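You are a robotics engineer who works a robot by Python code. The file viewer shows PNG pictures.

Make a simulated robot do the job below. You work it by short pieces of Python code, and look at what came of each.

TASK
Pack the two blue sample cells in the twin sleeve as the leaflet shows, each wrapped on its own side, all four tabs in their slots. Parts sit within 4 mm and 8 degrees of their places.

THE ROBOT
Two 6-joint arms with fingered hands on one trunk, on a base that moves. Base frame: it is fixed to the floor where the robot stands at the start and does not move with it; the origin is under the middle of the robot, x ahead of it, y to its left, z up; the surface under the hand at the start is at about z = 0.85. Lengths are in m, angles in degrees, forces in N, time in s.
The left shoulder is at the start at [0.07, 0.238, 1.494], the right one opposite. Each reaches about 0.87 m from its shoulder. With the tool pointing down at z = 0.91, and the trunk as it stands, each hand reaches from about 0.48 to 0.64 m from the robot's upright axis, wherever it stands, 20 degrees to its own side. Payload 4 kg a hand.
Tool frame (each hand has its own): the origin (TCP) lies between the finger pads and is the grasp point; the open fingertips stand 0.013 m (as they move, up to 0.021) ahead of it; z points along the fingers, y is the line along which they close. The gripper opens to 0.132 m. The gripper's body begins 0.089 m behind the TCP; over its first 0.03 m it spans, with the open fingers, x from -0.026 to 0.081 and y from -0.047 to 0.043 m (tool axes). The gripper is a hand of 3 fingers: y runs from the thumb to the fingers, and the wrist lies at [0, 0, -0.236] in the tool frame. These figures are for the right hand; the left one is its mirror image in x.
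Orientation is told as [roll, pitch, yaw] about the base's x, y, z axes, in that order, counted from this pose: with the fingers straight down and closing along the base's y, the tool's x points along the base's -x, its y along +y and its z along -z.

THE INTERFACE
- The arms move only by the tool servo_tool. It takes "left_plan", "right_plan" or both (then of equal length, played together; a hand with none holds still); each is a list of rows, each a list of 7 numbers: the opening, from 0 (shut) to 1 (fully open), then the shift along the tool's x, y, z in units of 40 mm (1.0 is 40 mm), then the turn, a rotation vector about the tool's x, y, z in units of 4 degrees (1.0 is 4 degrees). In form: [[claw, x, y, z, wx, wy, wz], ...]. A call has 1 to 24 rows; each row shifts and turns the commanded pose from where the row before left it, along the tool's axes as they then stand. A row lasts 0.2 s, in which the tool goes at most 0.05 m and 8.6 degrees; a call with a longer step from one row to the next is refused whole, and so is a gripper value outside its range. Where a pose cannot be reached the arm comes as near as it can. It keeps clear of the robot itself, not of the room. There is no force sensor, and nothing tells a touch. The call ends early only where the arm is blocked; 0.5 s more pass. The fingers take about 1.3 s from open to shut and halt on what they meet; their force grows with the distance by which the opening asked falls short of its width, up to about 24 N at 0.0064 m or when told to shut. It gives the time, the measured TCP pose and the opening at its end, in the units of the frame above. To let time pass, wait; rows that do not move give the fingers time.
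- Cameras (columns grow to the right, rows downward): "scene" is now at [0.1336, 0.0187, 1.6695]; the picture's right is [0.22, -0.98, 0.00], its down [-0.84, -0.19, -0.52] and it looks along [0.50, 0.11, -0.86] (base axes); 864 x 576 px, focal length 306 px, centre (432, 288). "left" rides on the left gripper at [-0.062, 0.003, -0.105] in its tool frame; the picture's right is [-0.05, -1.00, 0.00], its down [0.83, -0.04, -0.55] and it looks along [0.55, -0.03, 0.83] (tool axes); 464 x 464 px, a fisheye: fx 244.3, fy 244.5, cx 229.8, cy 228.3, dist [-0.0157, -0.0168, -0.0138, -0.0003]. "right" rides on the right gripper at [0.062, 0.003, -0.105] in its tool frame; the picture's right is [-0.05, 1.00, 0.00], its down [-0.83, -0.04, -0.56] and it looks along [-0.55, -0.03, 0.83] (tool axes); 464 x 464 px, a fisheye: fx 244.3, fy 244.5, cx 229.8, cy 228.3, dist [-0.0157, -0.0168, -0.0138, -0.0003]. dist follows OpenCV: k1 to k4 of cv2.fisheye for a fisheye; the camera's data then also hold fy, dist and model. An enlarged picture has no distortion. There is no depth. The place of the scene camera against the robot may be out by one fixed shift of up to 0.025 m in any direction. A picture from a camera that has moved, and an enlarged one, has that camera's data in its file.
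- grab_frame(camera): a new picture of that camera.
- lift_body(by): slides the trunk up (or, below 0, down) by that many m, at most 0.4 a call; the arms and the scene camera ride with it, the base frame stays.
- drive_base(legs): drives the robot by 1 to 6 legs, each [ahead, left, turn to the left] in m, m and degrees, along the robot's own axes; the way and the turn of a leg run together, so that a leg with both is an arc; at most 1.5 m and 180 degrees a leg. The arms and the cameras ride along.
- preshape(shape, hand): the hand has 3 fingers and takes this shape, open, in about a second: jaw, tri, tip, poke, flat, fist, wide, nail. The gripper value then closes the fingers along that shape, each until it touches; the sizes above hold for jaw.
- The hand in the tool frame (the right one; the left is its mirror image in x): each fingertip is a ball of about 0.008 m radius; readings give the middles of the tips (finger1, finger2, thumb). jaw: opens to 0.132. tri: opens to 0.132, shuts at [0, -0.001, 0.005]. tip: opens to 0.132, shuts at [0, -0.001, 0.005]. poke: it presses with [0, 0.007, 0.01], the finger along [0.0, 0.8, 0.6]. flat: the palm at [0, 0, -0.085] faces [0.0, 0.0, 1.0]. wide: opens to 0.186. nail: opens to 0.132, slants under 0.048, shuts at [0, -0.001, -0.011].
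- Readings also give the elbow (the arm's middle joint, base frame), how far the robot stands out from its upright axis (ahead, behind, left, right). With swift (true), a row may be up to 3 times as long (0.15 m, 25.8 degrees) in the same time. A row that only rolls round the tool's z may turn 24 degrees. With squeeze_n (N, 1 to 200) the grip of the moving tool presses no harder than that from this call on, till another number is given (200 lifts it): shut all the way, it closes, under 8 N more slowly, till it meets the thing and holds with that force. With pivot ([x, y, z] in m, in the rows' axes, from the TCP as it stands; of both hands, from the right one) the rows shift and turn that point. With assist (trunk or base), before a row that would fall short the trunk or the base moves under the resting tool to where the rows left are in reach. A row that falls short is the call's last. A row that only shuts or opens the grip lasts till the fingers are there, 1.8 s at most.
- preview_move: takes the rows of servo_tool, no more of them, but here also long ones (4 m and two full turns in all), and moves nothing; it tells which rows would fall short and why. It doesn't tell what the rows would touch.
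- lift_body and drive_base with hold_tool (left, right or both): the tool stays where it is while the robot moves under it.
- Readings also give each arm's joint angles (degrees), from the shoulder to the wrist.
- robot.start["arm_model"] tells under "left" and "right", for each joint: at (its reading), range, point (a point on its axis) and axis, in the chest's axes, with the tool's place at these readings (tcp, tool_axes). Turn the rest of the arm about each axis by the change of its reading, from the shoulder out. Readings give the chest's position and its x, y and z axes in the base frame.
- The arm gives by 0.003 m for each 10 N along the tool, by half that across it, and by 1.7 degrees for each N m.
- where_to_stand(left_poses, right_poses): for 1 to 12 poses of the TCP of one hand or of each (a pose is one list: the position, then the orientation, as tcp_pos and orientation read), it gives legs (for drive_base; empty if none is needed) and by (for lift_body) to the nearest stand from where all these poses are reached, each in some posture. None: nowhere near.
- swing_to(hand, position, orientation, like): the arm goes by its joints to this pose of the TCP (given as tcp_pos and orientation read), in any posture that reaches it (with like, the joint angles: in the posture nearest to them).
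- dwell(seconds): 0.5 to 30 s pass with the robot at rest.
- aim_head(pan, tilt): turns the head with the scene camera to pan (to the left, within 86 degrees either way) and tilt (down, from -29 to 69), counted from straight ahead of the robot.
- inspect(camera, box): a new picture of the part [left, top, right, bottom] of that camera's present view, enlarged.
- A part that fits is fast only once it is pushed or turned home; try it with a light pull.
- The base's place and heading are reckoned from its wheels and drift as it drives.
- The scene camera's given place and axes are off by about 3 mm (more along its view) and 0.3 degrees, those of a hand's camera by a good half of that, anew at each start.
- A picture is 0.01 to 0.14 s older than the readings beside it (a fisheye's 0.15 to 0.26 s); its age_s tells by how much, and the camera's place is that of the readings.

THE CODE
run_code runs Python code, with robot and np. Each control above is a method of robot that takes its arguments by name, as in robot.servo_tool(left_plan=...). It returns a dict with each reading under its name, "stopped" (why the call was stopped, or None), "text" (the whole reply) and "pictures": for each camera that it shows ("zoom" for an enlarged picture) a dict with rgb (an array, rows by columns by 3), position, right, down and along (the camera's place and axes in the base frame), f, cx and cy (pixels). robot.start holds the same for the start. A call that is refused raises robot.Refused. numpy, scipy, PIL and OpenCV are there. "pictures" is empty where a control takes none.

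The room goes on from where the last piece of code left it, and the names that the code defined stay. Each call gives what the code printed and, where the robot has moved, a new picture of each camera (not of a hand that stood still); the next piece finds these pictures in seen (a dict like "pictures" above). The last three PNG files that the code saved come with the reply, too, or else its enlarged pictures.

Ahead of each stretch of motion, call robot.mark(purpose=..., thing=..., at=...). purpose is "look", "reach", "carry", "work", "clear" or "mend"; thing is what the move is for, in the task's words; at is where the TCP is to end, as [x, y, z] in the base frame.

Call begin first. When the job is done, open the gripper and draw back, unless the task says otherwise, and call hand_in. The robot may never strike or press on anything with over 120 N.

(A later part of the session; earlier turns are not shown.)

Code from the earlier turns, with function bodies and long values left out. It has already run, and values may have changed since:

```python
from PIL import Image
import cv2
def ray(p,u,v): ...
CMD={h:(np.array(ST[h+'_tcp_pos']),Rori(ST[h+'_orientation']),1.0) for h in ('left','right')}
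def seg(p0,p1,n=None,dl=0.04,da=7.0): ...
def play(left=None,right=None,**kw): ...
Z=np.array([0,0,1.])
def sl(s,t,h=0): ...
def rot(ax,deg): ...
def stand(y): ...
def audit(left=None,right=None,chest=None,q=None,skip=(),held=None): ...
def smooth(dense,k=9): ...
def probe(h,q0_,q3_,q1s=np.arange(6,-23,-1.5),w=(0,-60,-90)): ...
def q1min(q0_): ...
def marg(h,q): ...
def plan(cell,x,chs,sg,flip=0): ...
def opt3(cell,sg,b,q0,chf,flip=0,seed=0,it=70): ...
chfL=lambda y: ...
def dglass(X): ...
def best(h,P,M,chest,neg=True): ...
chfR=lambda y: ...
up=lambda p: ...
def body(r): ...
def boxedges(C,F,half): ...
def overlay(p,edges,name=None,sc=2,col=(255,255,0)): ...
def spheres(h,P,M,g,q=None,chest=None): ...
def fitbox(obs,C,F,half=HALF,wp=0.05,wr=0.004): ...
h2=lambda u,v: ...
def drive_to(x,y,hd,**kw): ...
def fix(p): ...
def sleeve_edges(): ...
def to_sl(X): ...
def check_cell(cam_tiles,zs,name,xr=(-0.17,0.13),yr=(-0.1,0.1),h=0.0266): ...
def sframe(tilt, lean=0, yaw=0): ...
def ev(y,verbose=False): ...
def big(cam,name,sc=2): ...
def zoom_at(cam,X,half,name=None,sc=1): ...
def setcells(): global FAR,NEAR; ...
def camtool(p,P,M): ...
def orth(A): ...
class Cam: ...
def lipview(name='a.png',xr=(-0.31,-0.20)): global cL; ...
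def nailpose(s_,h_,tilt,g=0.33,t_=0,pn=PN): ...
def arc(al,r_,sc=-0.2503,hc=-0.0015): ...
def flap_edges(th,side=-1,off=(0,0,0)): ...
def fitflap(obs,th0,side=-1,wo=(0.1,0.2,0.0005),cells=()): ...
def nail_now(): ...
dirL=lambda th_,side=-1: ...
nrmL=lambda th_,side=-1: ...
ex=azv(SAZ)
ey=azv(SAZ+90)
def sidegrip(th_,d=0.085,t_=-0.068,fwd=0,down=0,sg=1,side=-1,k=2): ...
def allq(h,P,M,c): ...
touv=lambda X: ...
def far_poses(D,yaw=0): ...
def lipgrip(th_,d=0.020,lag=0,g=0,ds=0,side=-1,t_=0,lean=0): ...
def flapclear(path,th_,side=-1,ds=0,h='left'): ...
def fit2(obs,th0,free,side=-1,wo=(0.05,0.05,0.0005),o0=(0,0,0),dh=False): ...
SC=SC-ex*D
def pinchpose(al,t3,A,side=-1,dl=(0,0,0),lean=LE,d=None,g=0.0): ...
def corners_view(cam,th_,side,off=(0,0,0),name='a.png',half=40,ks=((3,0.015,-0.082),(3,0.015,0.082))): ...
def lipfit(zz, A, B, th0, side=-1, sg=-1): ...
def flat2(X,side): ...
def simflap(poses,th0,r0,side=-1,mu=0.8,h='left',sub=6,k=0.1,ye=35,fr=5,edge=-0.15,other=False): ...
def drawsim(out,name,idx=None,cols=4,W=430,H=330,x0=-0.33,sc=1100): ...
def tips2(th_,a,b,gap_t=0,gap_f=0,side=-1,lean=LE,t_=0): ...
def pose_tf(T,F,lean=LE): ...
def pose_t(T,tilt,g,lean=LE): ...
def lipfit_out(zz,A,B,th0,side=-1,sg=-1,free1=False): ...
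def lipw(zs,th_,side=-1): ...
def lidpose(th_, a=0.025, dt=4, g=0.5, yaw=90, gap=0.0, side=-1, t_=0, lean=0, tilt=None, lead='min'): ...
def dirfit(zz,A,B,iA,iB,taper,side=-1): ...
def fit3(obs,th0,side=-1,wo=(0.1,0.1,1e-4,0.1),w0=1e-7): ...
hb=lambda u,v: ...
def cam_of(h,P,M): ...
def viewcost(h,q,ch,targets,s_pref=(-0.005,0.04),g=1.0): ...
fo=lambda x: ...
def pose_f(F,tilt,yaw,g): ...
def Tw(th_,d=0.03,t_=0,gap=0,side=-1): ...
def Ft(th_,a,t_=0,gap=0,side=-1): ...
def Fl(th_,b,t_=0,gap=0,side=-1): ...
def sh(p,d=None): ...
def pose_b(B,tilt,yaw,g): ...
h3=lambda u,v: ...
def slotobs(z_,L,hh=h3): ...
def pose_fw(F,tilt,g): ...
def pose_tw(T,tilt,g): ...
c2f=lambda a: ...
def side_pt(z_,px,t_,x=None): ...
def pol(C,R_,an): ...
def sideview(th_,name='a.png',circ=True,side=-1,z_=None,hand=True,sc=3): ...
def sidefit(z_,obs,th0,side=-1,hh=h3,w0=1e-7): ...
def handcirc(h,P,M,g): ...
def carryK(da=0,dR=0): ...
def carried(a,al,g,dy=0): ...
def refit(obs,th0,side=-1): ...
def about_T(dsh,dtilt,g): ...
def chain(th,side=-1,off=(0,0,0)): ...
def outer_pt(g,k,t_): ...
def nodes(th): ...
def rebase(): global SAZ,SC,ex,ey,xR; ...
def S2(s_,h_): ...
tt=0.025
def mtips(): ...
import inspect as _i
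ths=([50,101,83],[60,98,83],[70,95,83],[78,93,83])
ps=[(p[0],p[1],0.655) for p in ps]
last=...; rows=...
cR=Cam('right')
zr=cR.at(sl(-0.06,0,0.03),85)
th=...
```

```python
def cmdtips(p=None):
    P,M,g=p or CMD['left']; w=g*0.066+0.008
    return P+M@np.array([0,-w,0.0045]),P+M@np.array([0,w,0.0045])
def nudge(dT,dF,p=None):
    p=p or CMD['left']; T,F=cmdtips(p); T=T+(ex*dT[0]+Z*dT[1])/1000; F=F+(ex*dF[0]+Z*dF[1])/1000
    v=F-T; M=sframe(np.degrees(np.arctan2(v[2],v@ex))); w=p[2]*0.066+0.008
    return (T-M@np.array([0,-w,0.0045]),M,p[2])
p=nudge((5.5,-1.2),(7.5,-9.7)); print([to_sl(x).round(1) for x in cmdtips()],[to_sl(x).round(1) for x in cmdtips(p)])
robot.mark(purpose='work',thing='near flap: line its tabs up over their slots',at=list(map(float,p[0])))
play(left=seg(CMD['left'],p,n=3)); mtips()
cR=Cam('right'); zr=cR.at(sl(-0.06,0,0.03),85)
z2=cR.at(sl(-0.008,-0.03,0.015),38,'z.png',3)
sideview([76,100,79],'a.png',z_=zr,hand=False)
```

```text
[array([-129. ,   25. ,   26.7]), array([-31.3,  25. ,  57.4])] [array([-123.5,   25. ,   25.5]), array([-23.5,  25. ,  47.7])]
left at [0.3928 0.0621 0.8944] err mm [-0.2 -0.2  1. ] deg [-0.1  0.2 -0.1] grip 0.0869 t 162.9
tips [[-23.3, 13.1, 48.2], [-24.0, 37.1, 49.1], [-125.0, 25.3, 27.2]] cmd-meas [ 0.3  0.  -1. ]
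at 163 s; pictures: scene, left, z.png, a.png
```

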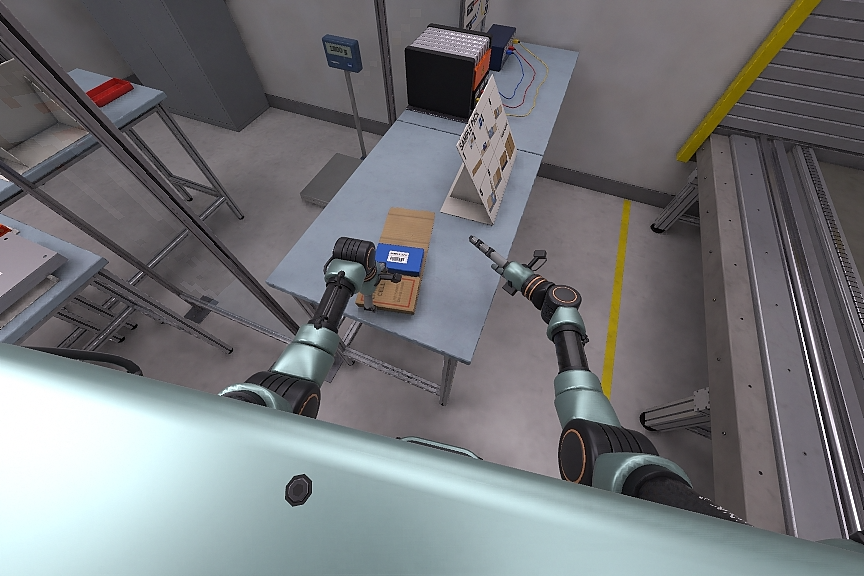

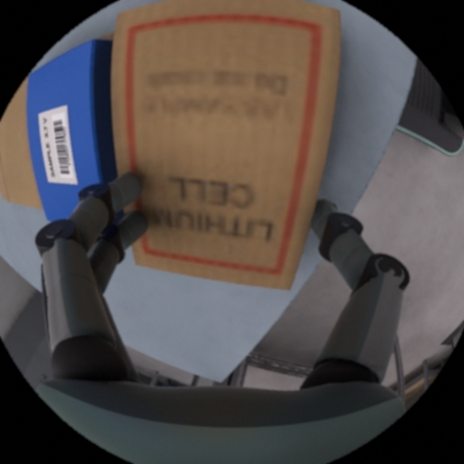

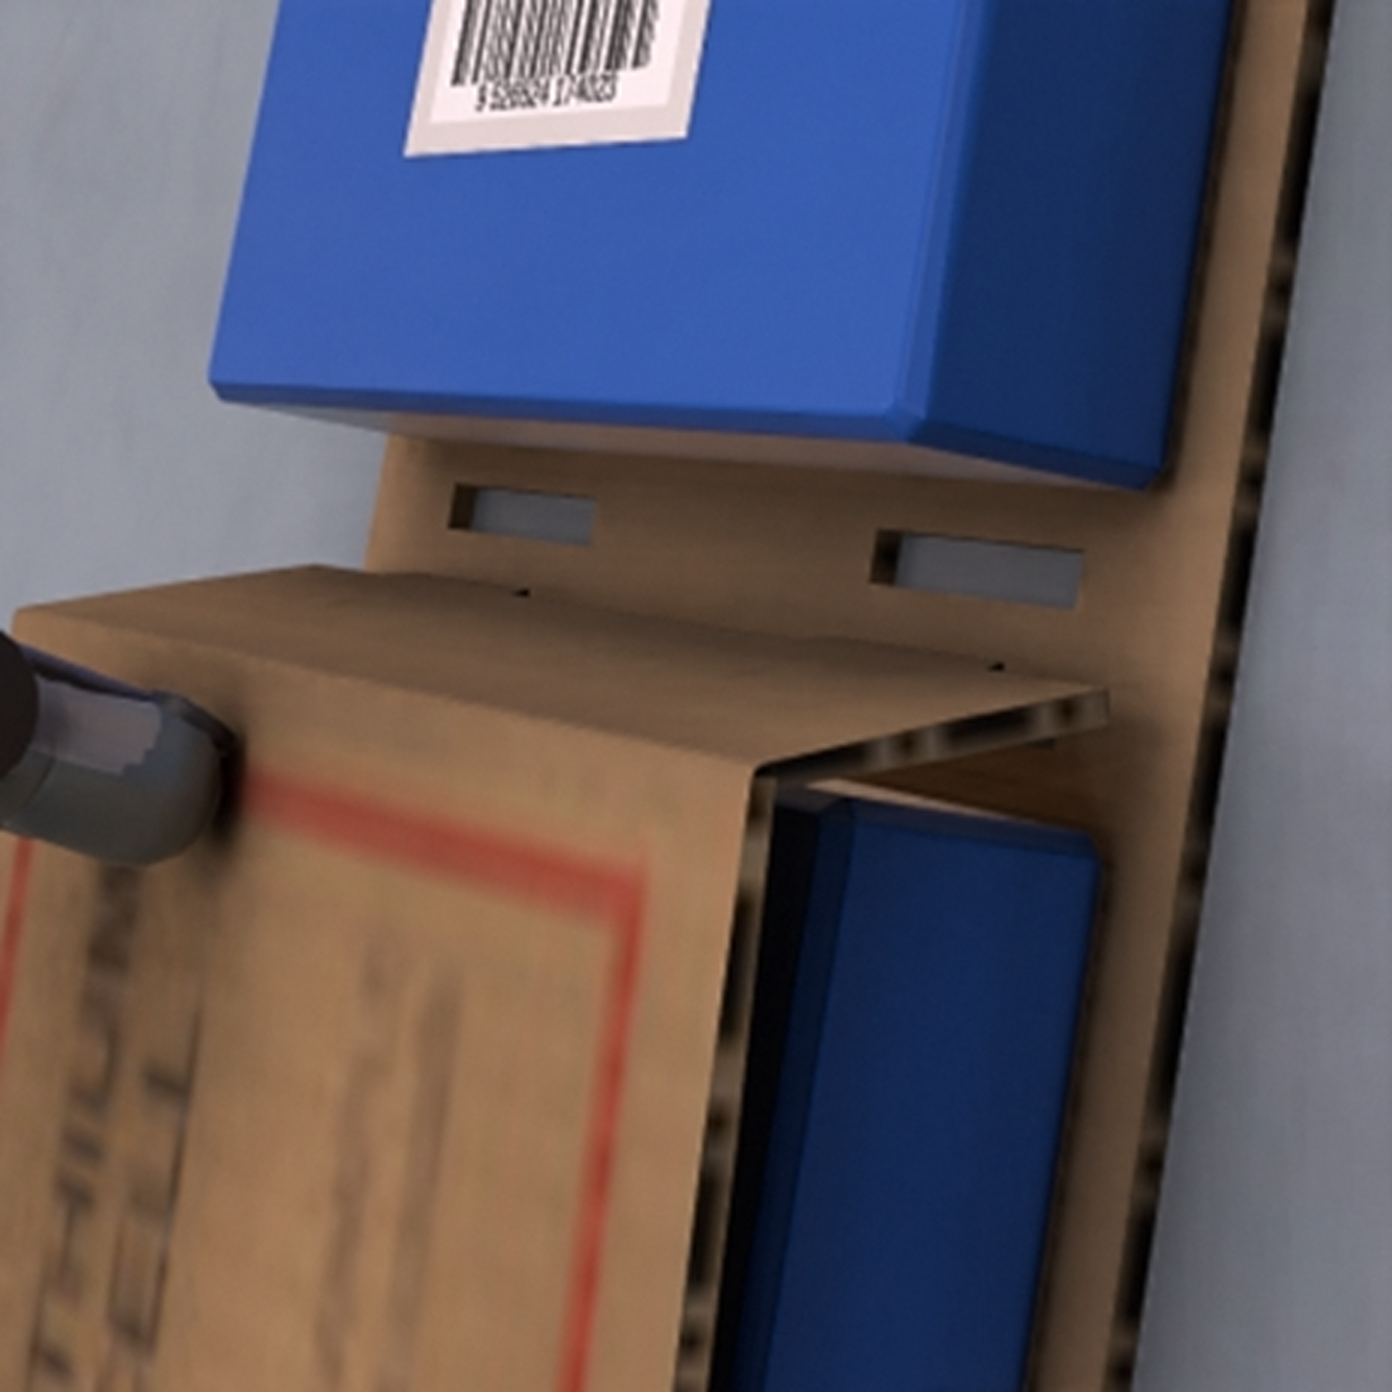

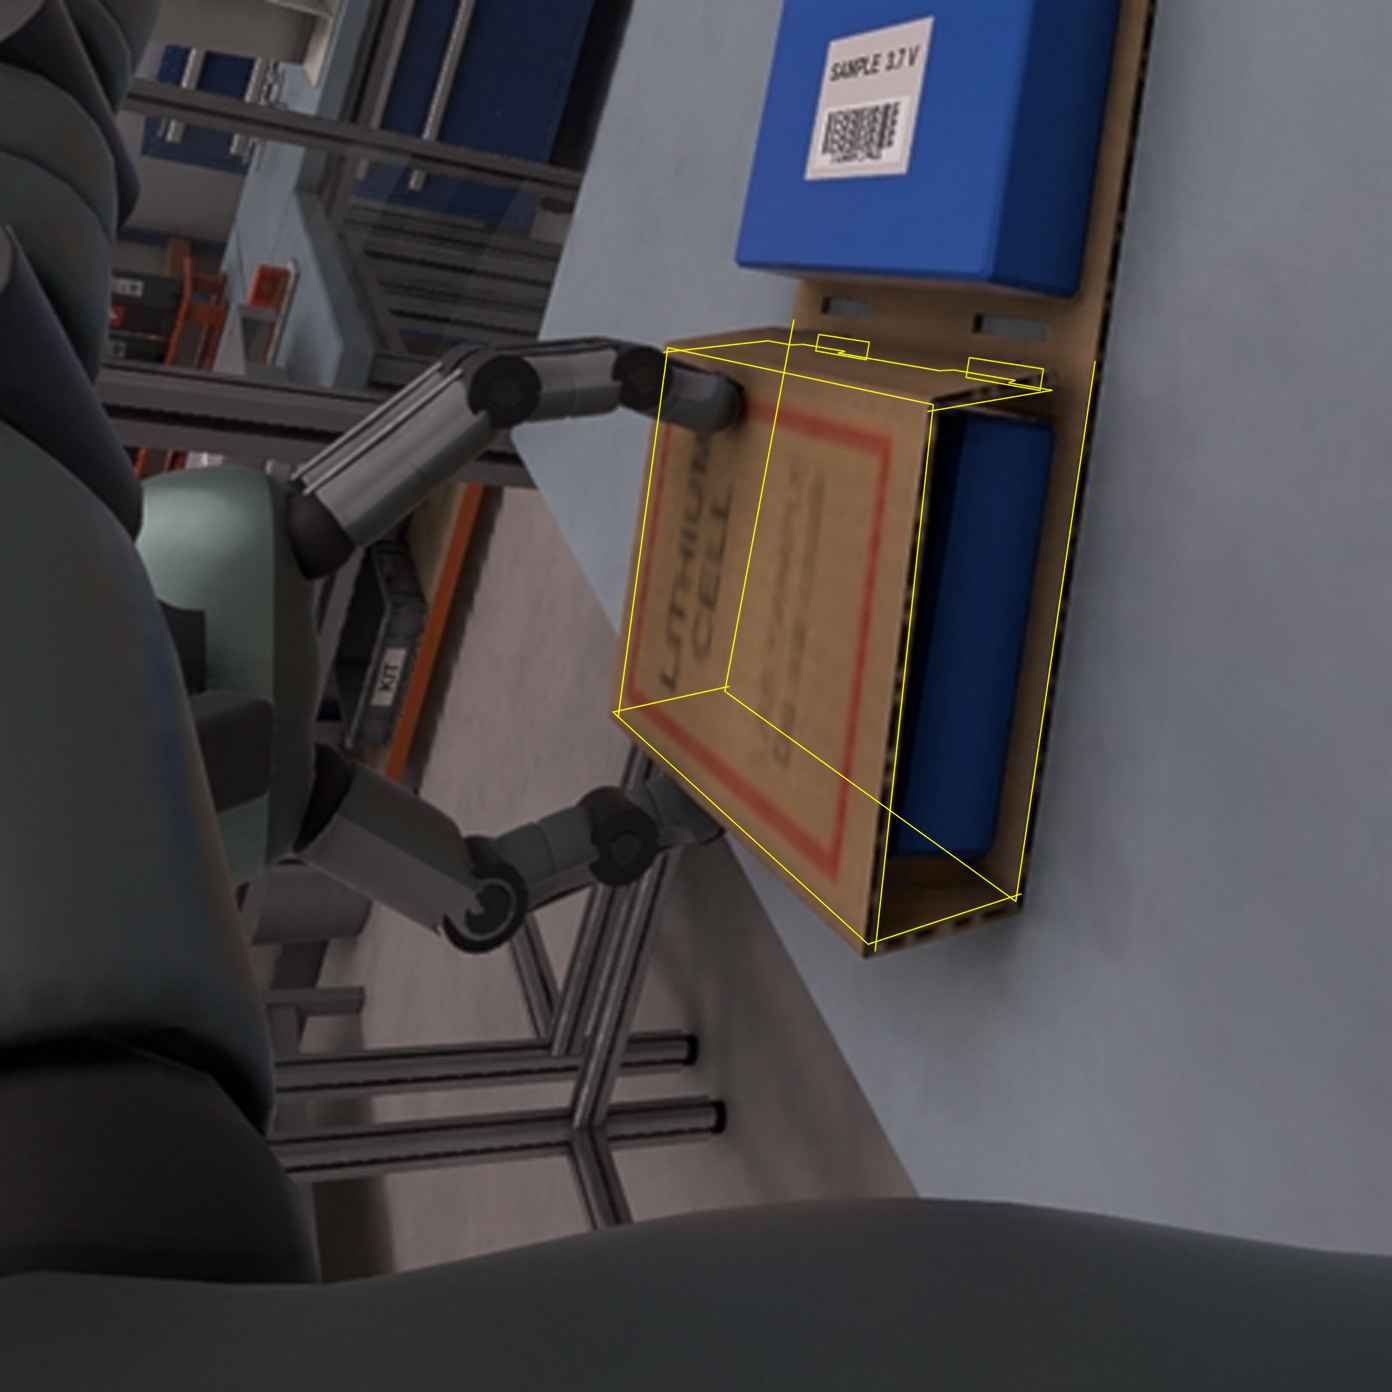

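```python
def onplane(z_,px,axis,val,hh=h3):
    o=np.array(z_['position']); d=ray(z_,*hh(*px)); n={'t':ey,'h':Z,'s':ex}[axis]
    k=((SC+n*val)-o)@n/(d@n); return to_sl(o+d*k).round(1)
for nm,px,ax,v in (('farslot far',(1084,550),'h',0),('farslot near',(1077,610),'h',0),('nearslot near',(1055,745),'h',0),('far2 far',(455,484),'h',0),('far2 near',(447,528),'h',0),('far2b far',(598,497),'h',0),('far2b near',(591,546),'h',0),
   ('lip outer',(1107,689),'t',-0.0795),('lip inner',(1110,722),'t',-0.0795),('tab',(1002,662),'t',-0.0595),('tab2',(528,590),'t',0.031),('lip far',(316,565),'t',0.0795),('apex',(752,768),'t',-0.082),('apex far',(15,610),'t',0.082)):
    print(nm,onplane(z2,px,ax,v))
print(to_sl(np.array(z2['position'])))
z3=cR.at(sl(-0.006,-0.05,0.004),20,'z.png',3)
```

```text
farslot far [  7.7 -61.7   0. ]
farslot near [  2.6 -62.1   0. ]
nearslot near [ -8.7 -61.9   0. ]
far2 far [ 7.7 63.1  0. ]
far2 near [ 2.8 63.1  0. ]
far2b far [ 7.9 28.6  0. ]
far2b near [ 2.9 28.3  0. ]
lip outer [ -3.7 -79.5   7.7]
lip inner [ -6.2 -79.5   6.9]
tab [ -2.7 -59.5   5. ]
tab2 [-2.6 31.   4.9]
lip far [-3.4 79.5  7.4]
apex [-14.  -82.   40.2]
apex far [-13.7  82.   40.3]
[  -7.2056 -362.8964  201.5936]
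at 163 s; pictures: z.png
```

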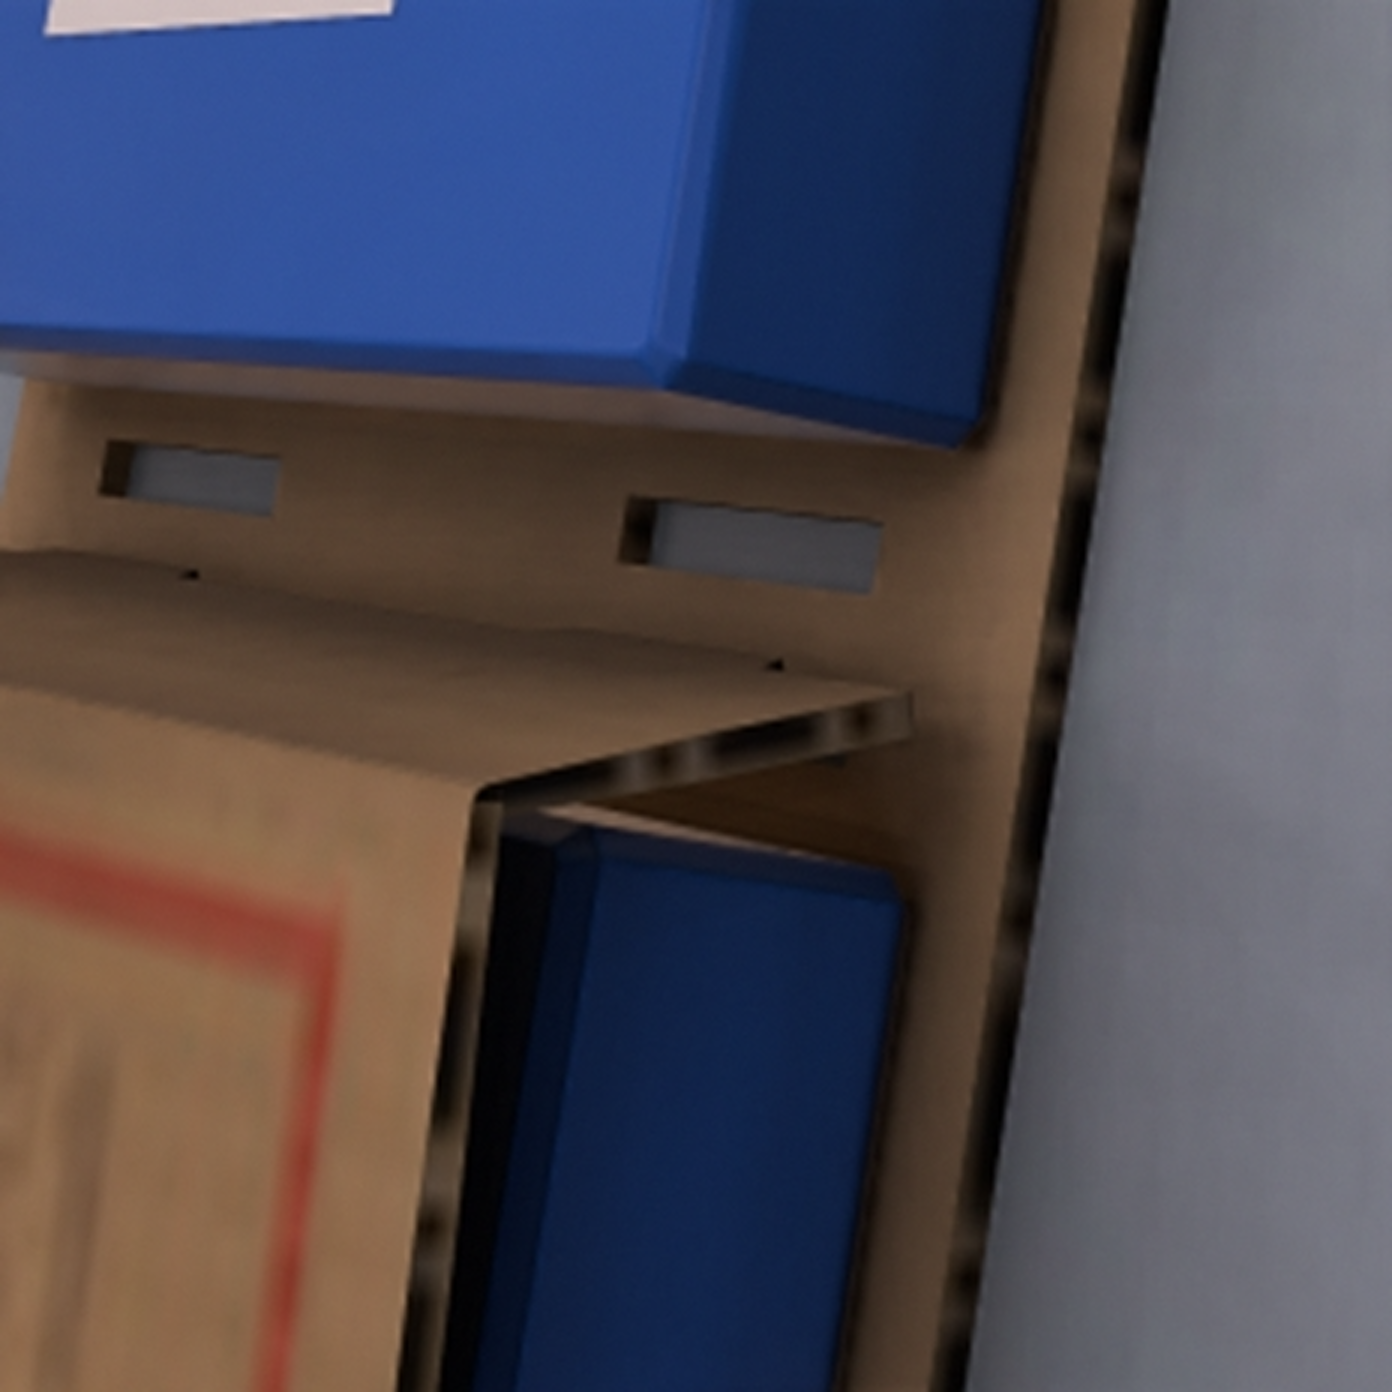

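```python
def about(p,piv,deg,shift=(0,0)):
    Rm=rot(ey,deg); c=sl(piv[0]/1000,0,piv[1]/1000)
    return (c+Rm@(p[0]-c)+(ex*shift[0]+Z*shift[1])/1000,Rm@p[1],p[2])
p=about(CMD['left'],(-120.3,33.6),4.6,(-0.4,0)); print([to_sl(x).round(1) for x in cmdtips()],[to_sl(x).round(1) for x in cmdtips(p)])
assert cmdtips(p)[1][2]<cmdtips()[1][2]
robot.mark(purpose='work',thing='near flap: tabs down into their slots',at=list(map(float,p[0])))
play(left=seg(CMD['left'],p,n=4)); mtips()
cR=Cam('right'); zr=cR.at(sl(-0.06,0,0.03),85)
z2=cR.at(sl(-0.008,-0.03,0.015),38,'z.png',3)
sideview([77,104,78],'a.png',z_=zr,hand=False)
```

```text
[array([-123.5,   25. ,   25.5]), array([-23.5,  25. ,  47.7])] [array([-124.6,   25. ,   25.8]), array([-23.1,  25. ,  39.9])]
left at [0.393  0.0635 0.8935] err mm [-0.   1.2  3.8] deg [ 0.6 -0.9  0.2] grip 0.0854 t 164.2
tips [[-22.0, 14.0, 44.6], [-22.7, 38.4, 45.3], [-124.7, 26.1, 29.2]] cmd-meas [-0.7 -1.  -3.8]
at 164 s; pictures: scene, left, z.png, a.png
```

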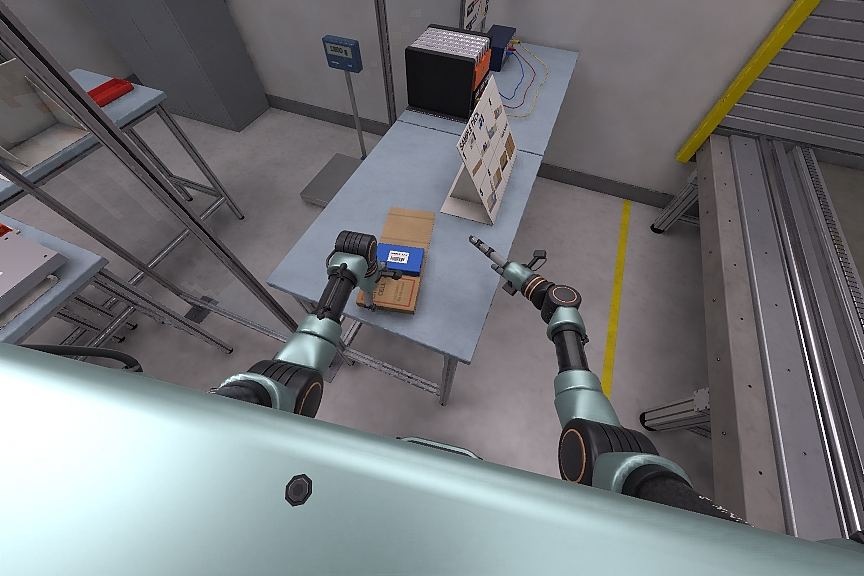

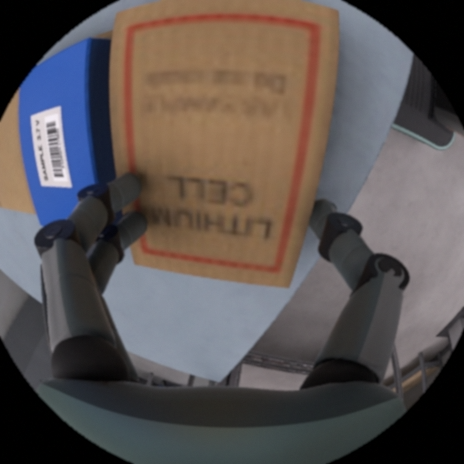

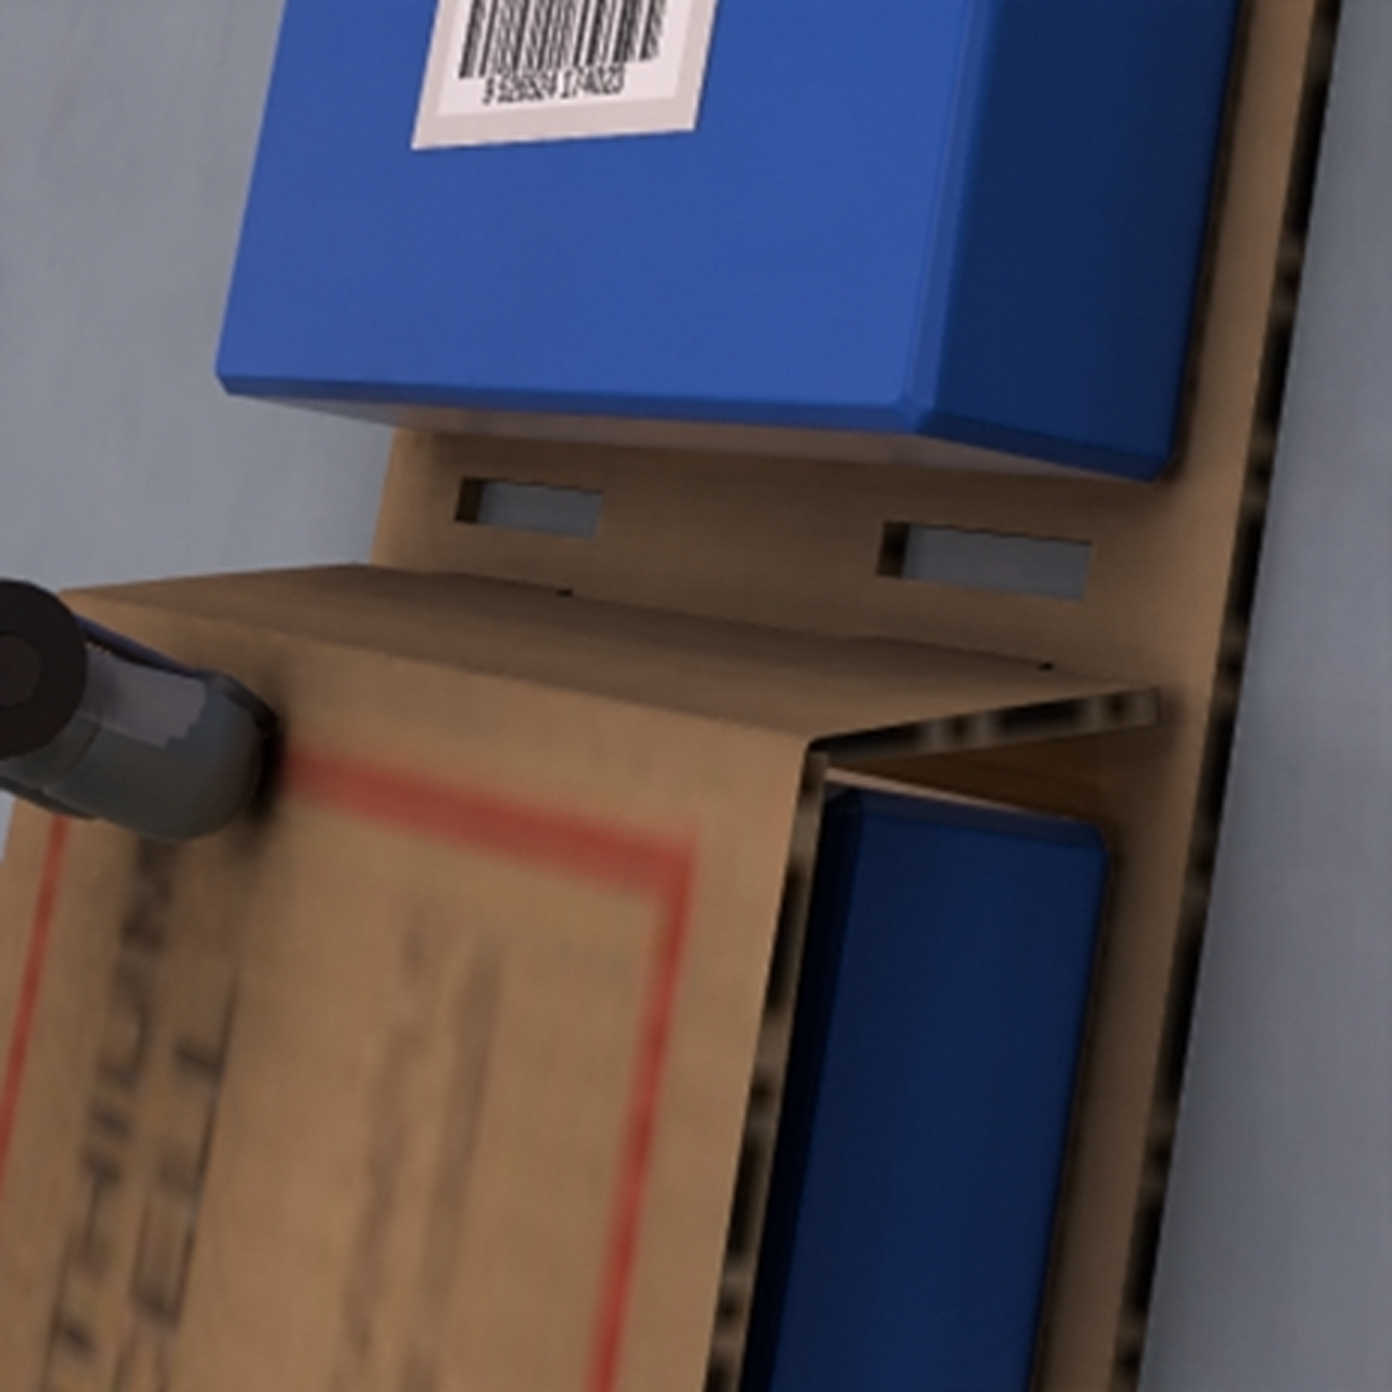

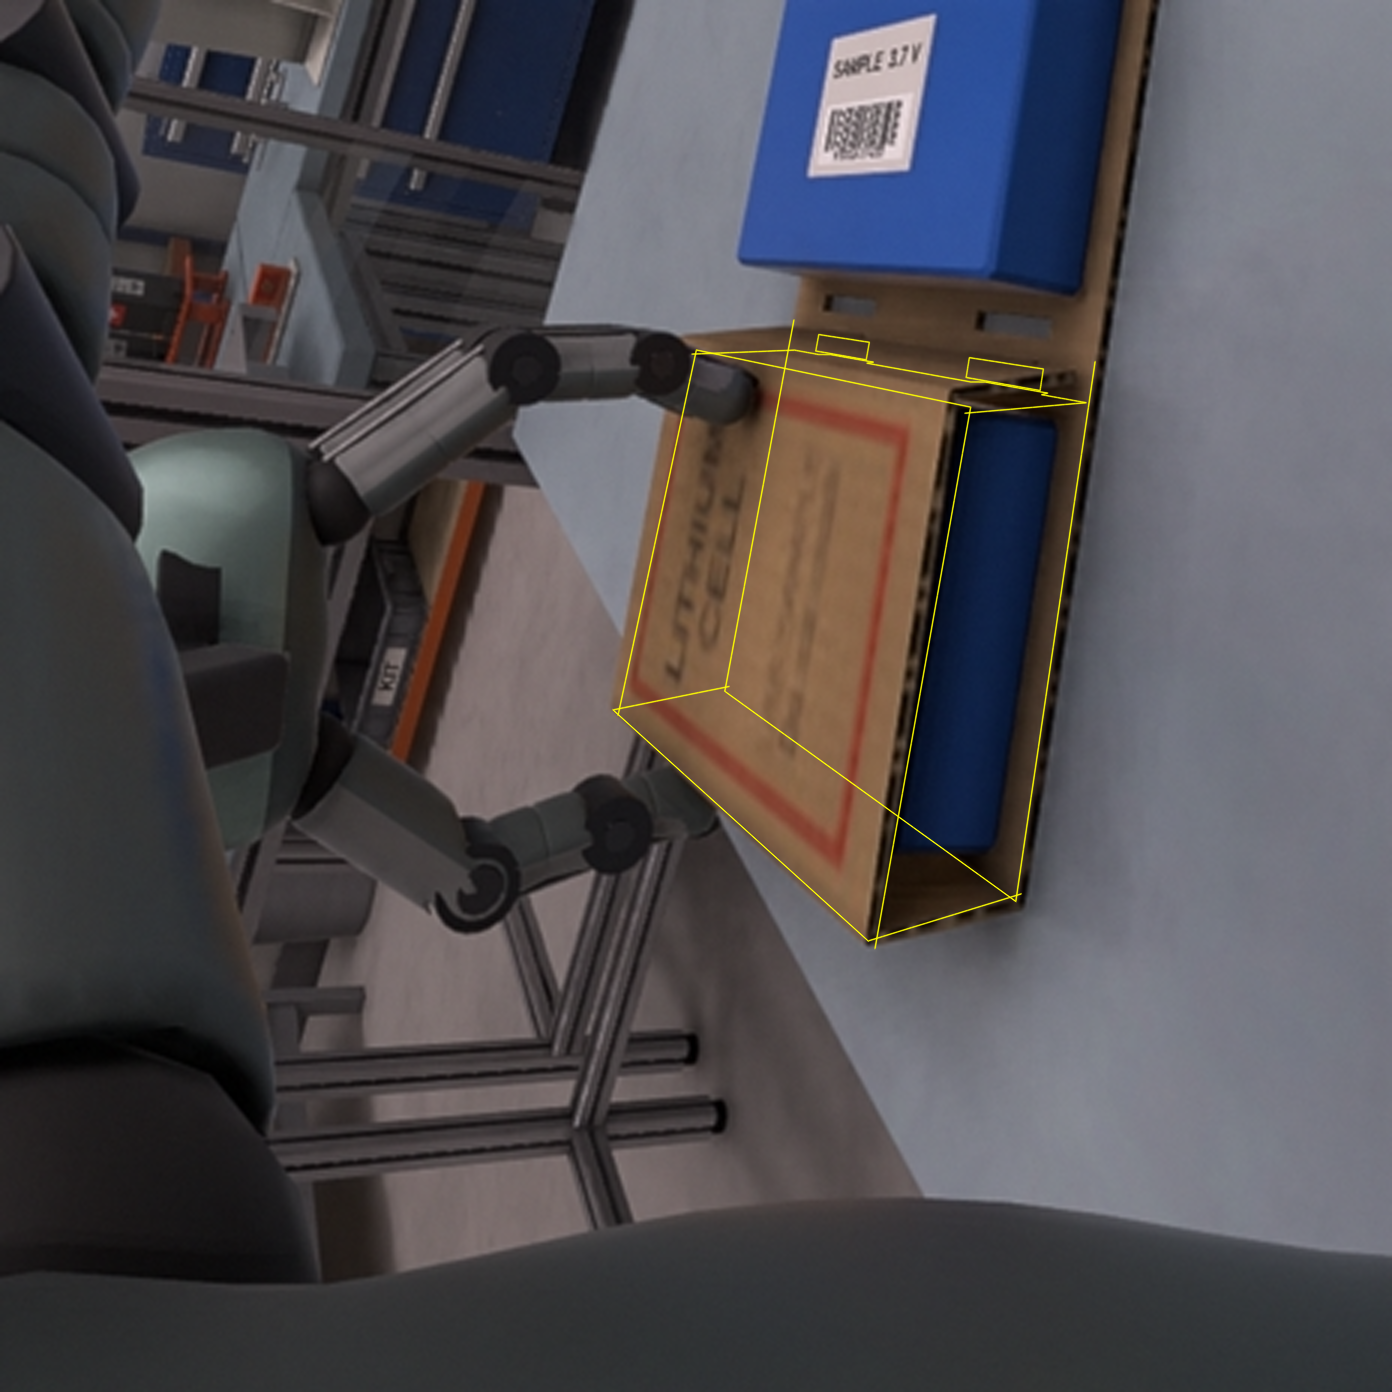

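```python
for nm,px,ax,v in (('farslot far',(1092,542),'h',0),('farslot near',(1085,602),'h',0),('far2 far',(463,478),'h',0),('far2 near',(455,522),'h',0),
   ('lip outer',(1156,688),'t',-0.0795),('lip inner',(1156,723),'t',-0.0795),('tab',(1051,662),'t',-0.0595),('tab2',(571,590),'t',0.031),('lip far',(357,562),'t',0.0795),('apex',(808,742),'t',-0.082),('apex far',(65,591),'t',0.082)):
    print(nm,onplane(z2,px,ax,v))
z3=cR.at(sl(-0.006,-0.05,0.004),20,'z.png',3)
```

```text
farslot far [  8.4 -62.7   0. ]
farslot near [  3.3 -63.1   0. ]
far2 far [ 8.4 61.4  0. ]
far2 near [ 3.6 61.4  0. ]
lip outer [ -2.9 -79.5   3. ]
lip inner [ -5.6 -79.5   2.5]
tab [ -2.  -59.5   0.1]
tab2 [-1.9 31.  -0. ]
lip far [-2.3 79.5  2.5]
apex [-11.5 -82.   35.7]
apex far [-10.8  82.   35.1]
at 164 s; pictures: z.png
```

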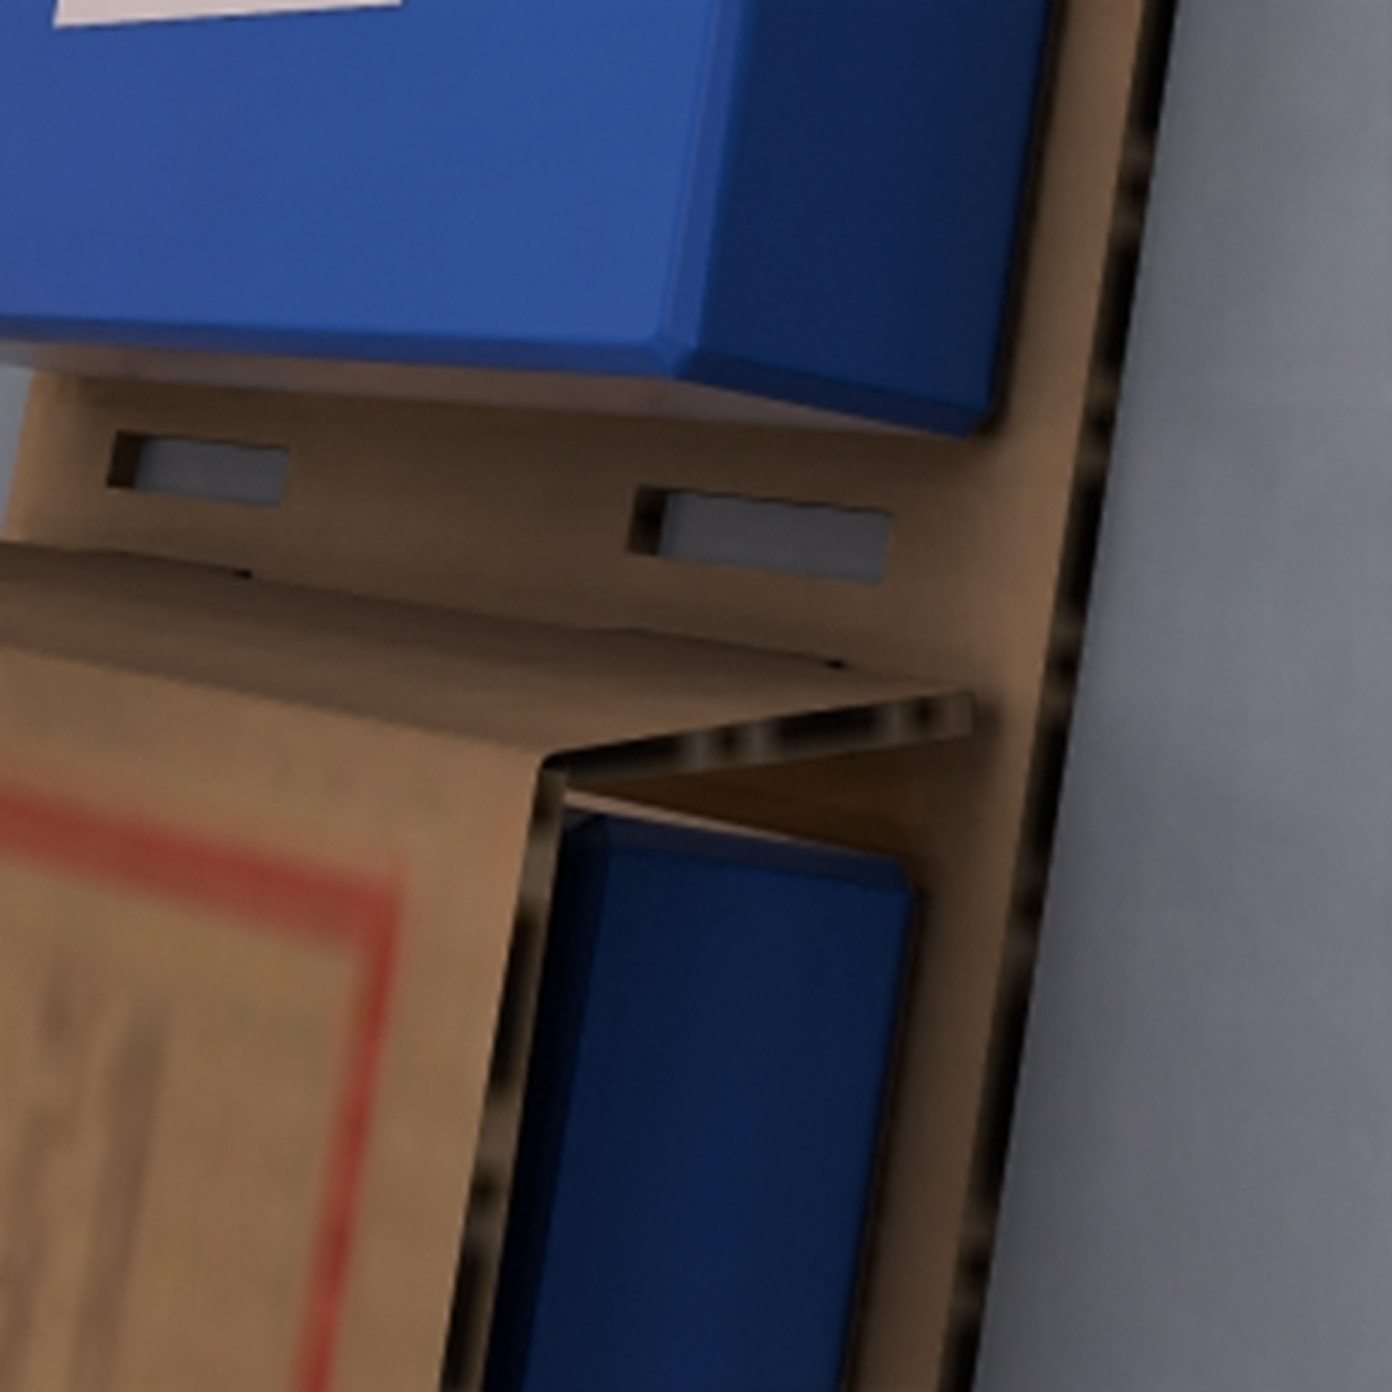

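```python
p1=about(CMD['left'],(-119,33.8),-2.7,(-0.5,0)); p2=about(p1,(-119,33.8),0,(-2.0,0)); print([to_sl(x).round(1) for x in cmdtips(p2)])
robot.mark(purpose='mend',thing='near flap: shift its tabs off the rib, over their slots',at=list(map(float,p2[0])))
play(left=seg(CMD['left'],p1,n=2)+[p2]); mtips()
cR=Cam('right')
z2=cR.at(sl(-0.008,-0.03,0.015),38,'z.png',3)
```

```text
[array([-126.7,   25. ,   25.5]), array([-26. ,  25. ,  44.4])]
left at [0.3915 0.0625 0.8934] err mm [0.7 1.8 1.6] deg [0.3 0.  0.2] grip 0.0865 t 165.3
tips [[-24.0, 14.1, 44.4], [-24.7, 38.4, 46.8], [-124.8, 24.9, 27.1]] cmd-meas [-1.6 -1.1 -1.6]
at 165 s; pictures: scene, z.png
```

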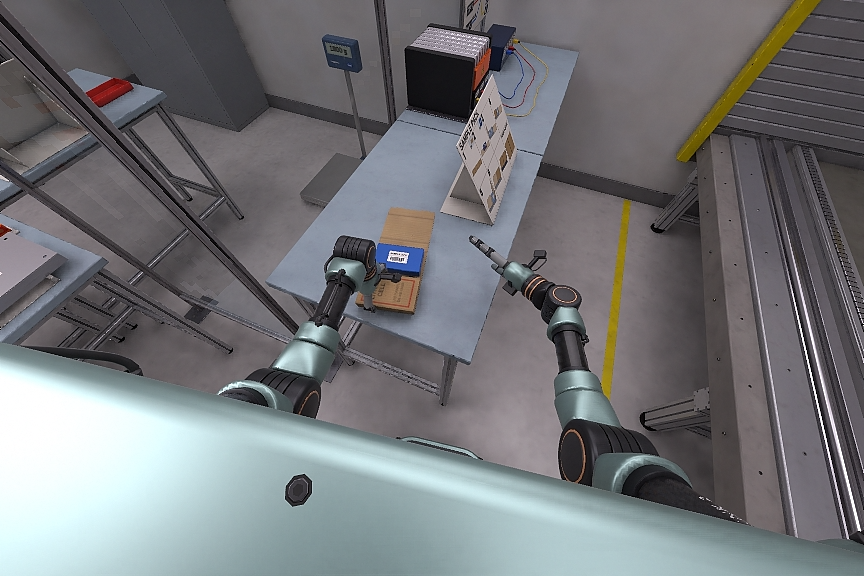

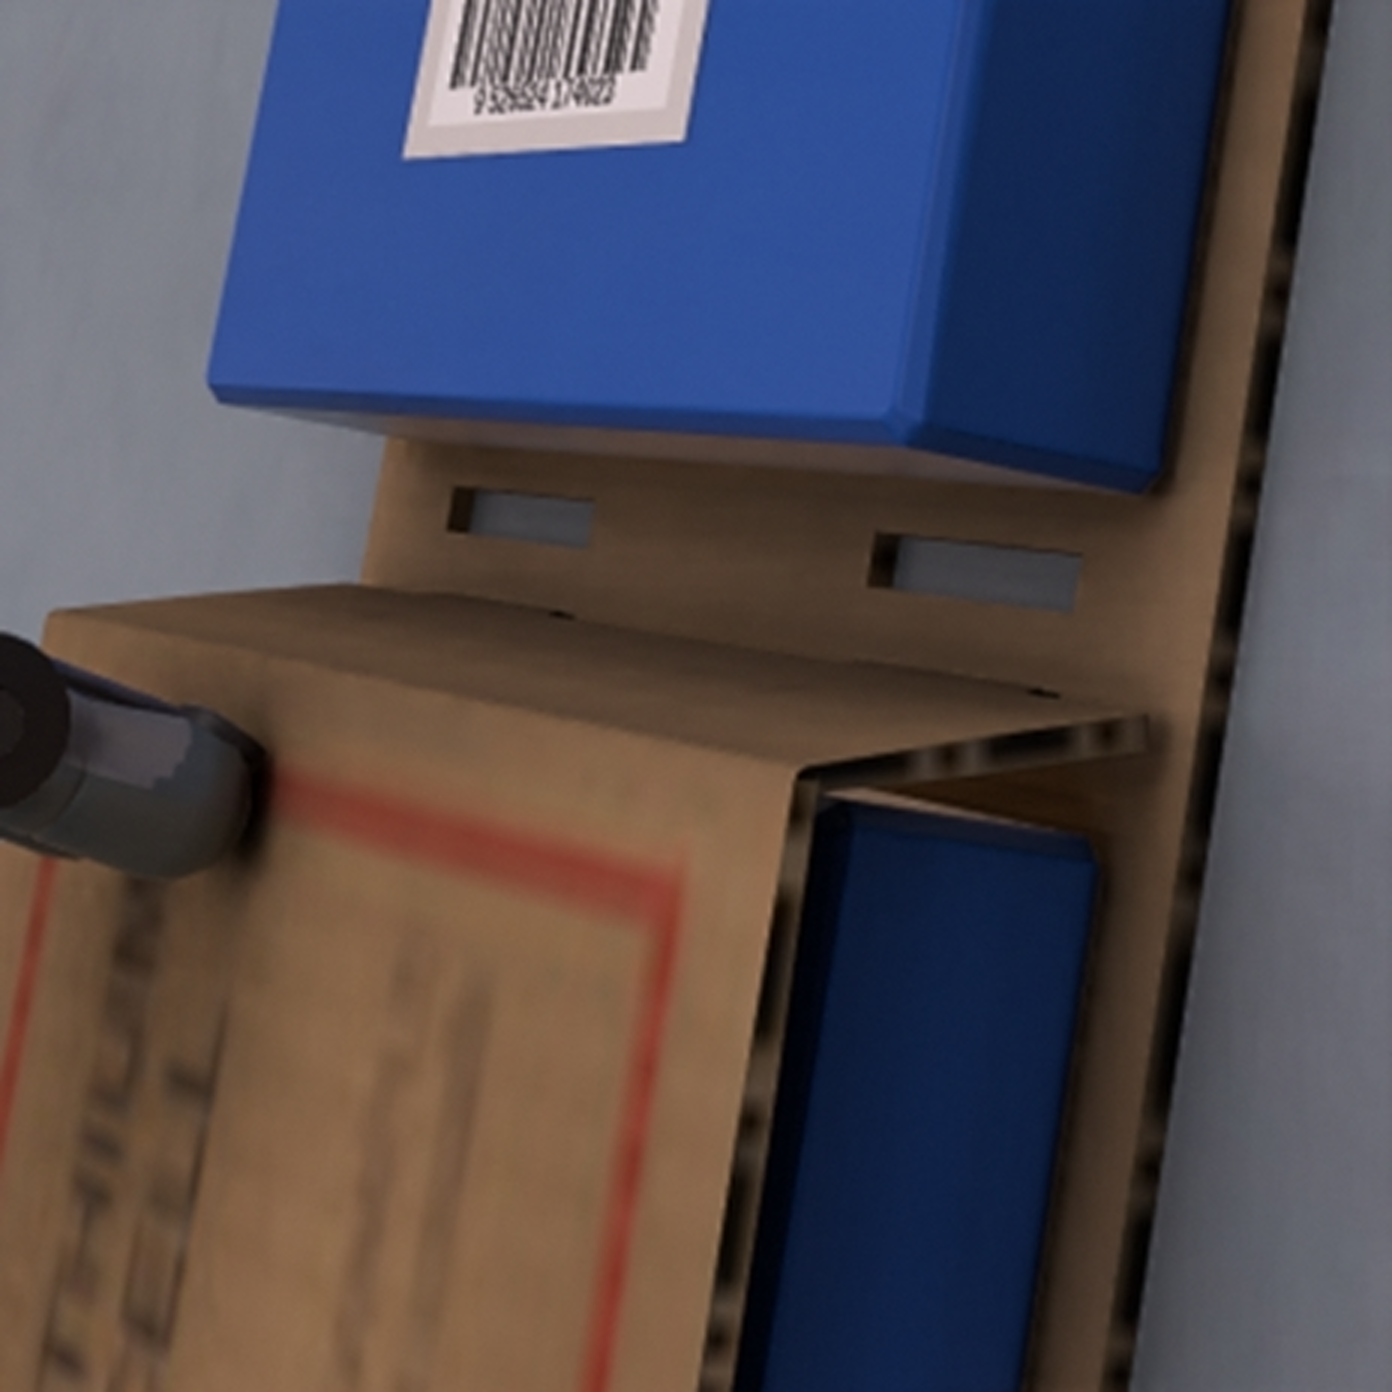

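```python
for nm,px,ax,v in (('farslot far',(1083,553),'h',0),('farslot near',(1075,612),'h',0),('far2 far',(454,487),'h',0),('far2 near',(446,531),'h',0),
   ('lip outer',(1147,716),'t',-0.0795),('lip inner',(1147,751),'t',-0.0795),('dark',(1059,692),'h',0),('dark2',(574,614),'h',0),('lip far',(347,584),'t',0.0795),('apex',(796,770),'t',-0.082),('apex far',(48,612),'t',0.082)):
    print(nm,onplane(z2,px,ax,v))
z3=cR.at(sl(-0.006,-0.05,0.004),20)
Image.fromarray(cv2.resize(z3['rgb'][170:310,200:380],None,fx=8,fy=8,interpolation=cv2.INTER_CUBIC)).save('z.png')
```

```text
farslot far [  7.4 -61.7   0. ]
farslot near [  2.4 -61.8   0. ]
far2 far [ 7.4 63.2  0. ]
far2 near [ 2.5 63.2  0. ]
lip outer [ -5.2 -79.5   3.5]
lip inner [ -7.9 -79.5   3. ]
dark [ -4.3 -61.3   0. ]
dark2 [-4.2 29.4  0. ]
lip far [-4.9 79.5  3.2]
apex [-13.6 -82.   36.3]
apex far [-13.3  82.   36.5]
at 165 s; pictures: z.png
```

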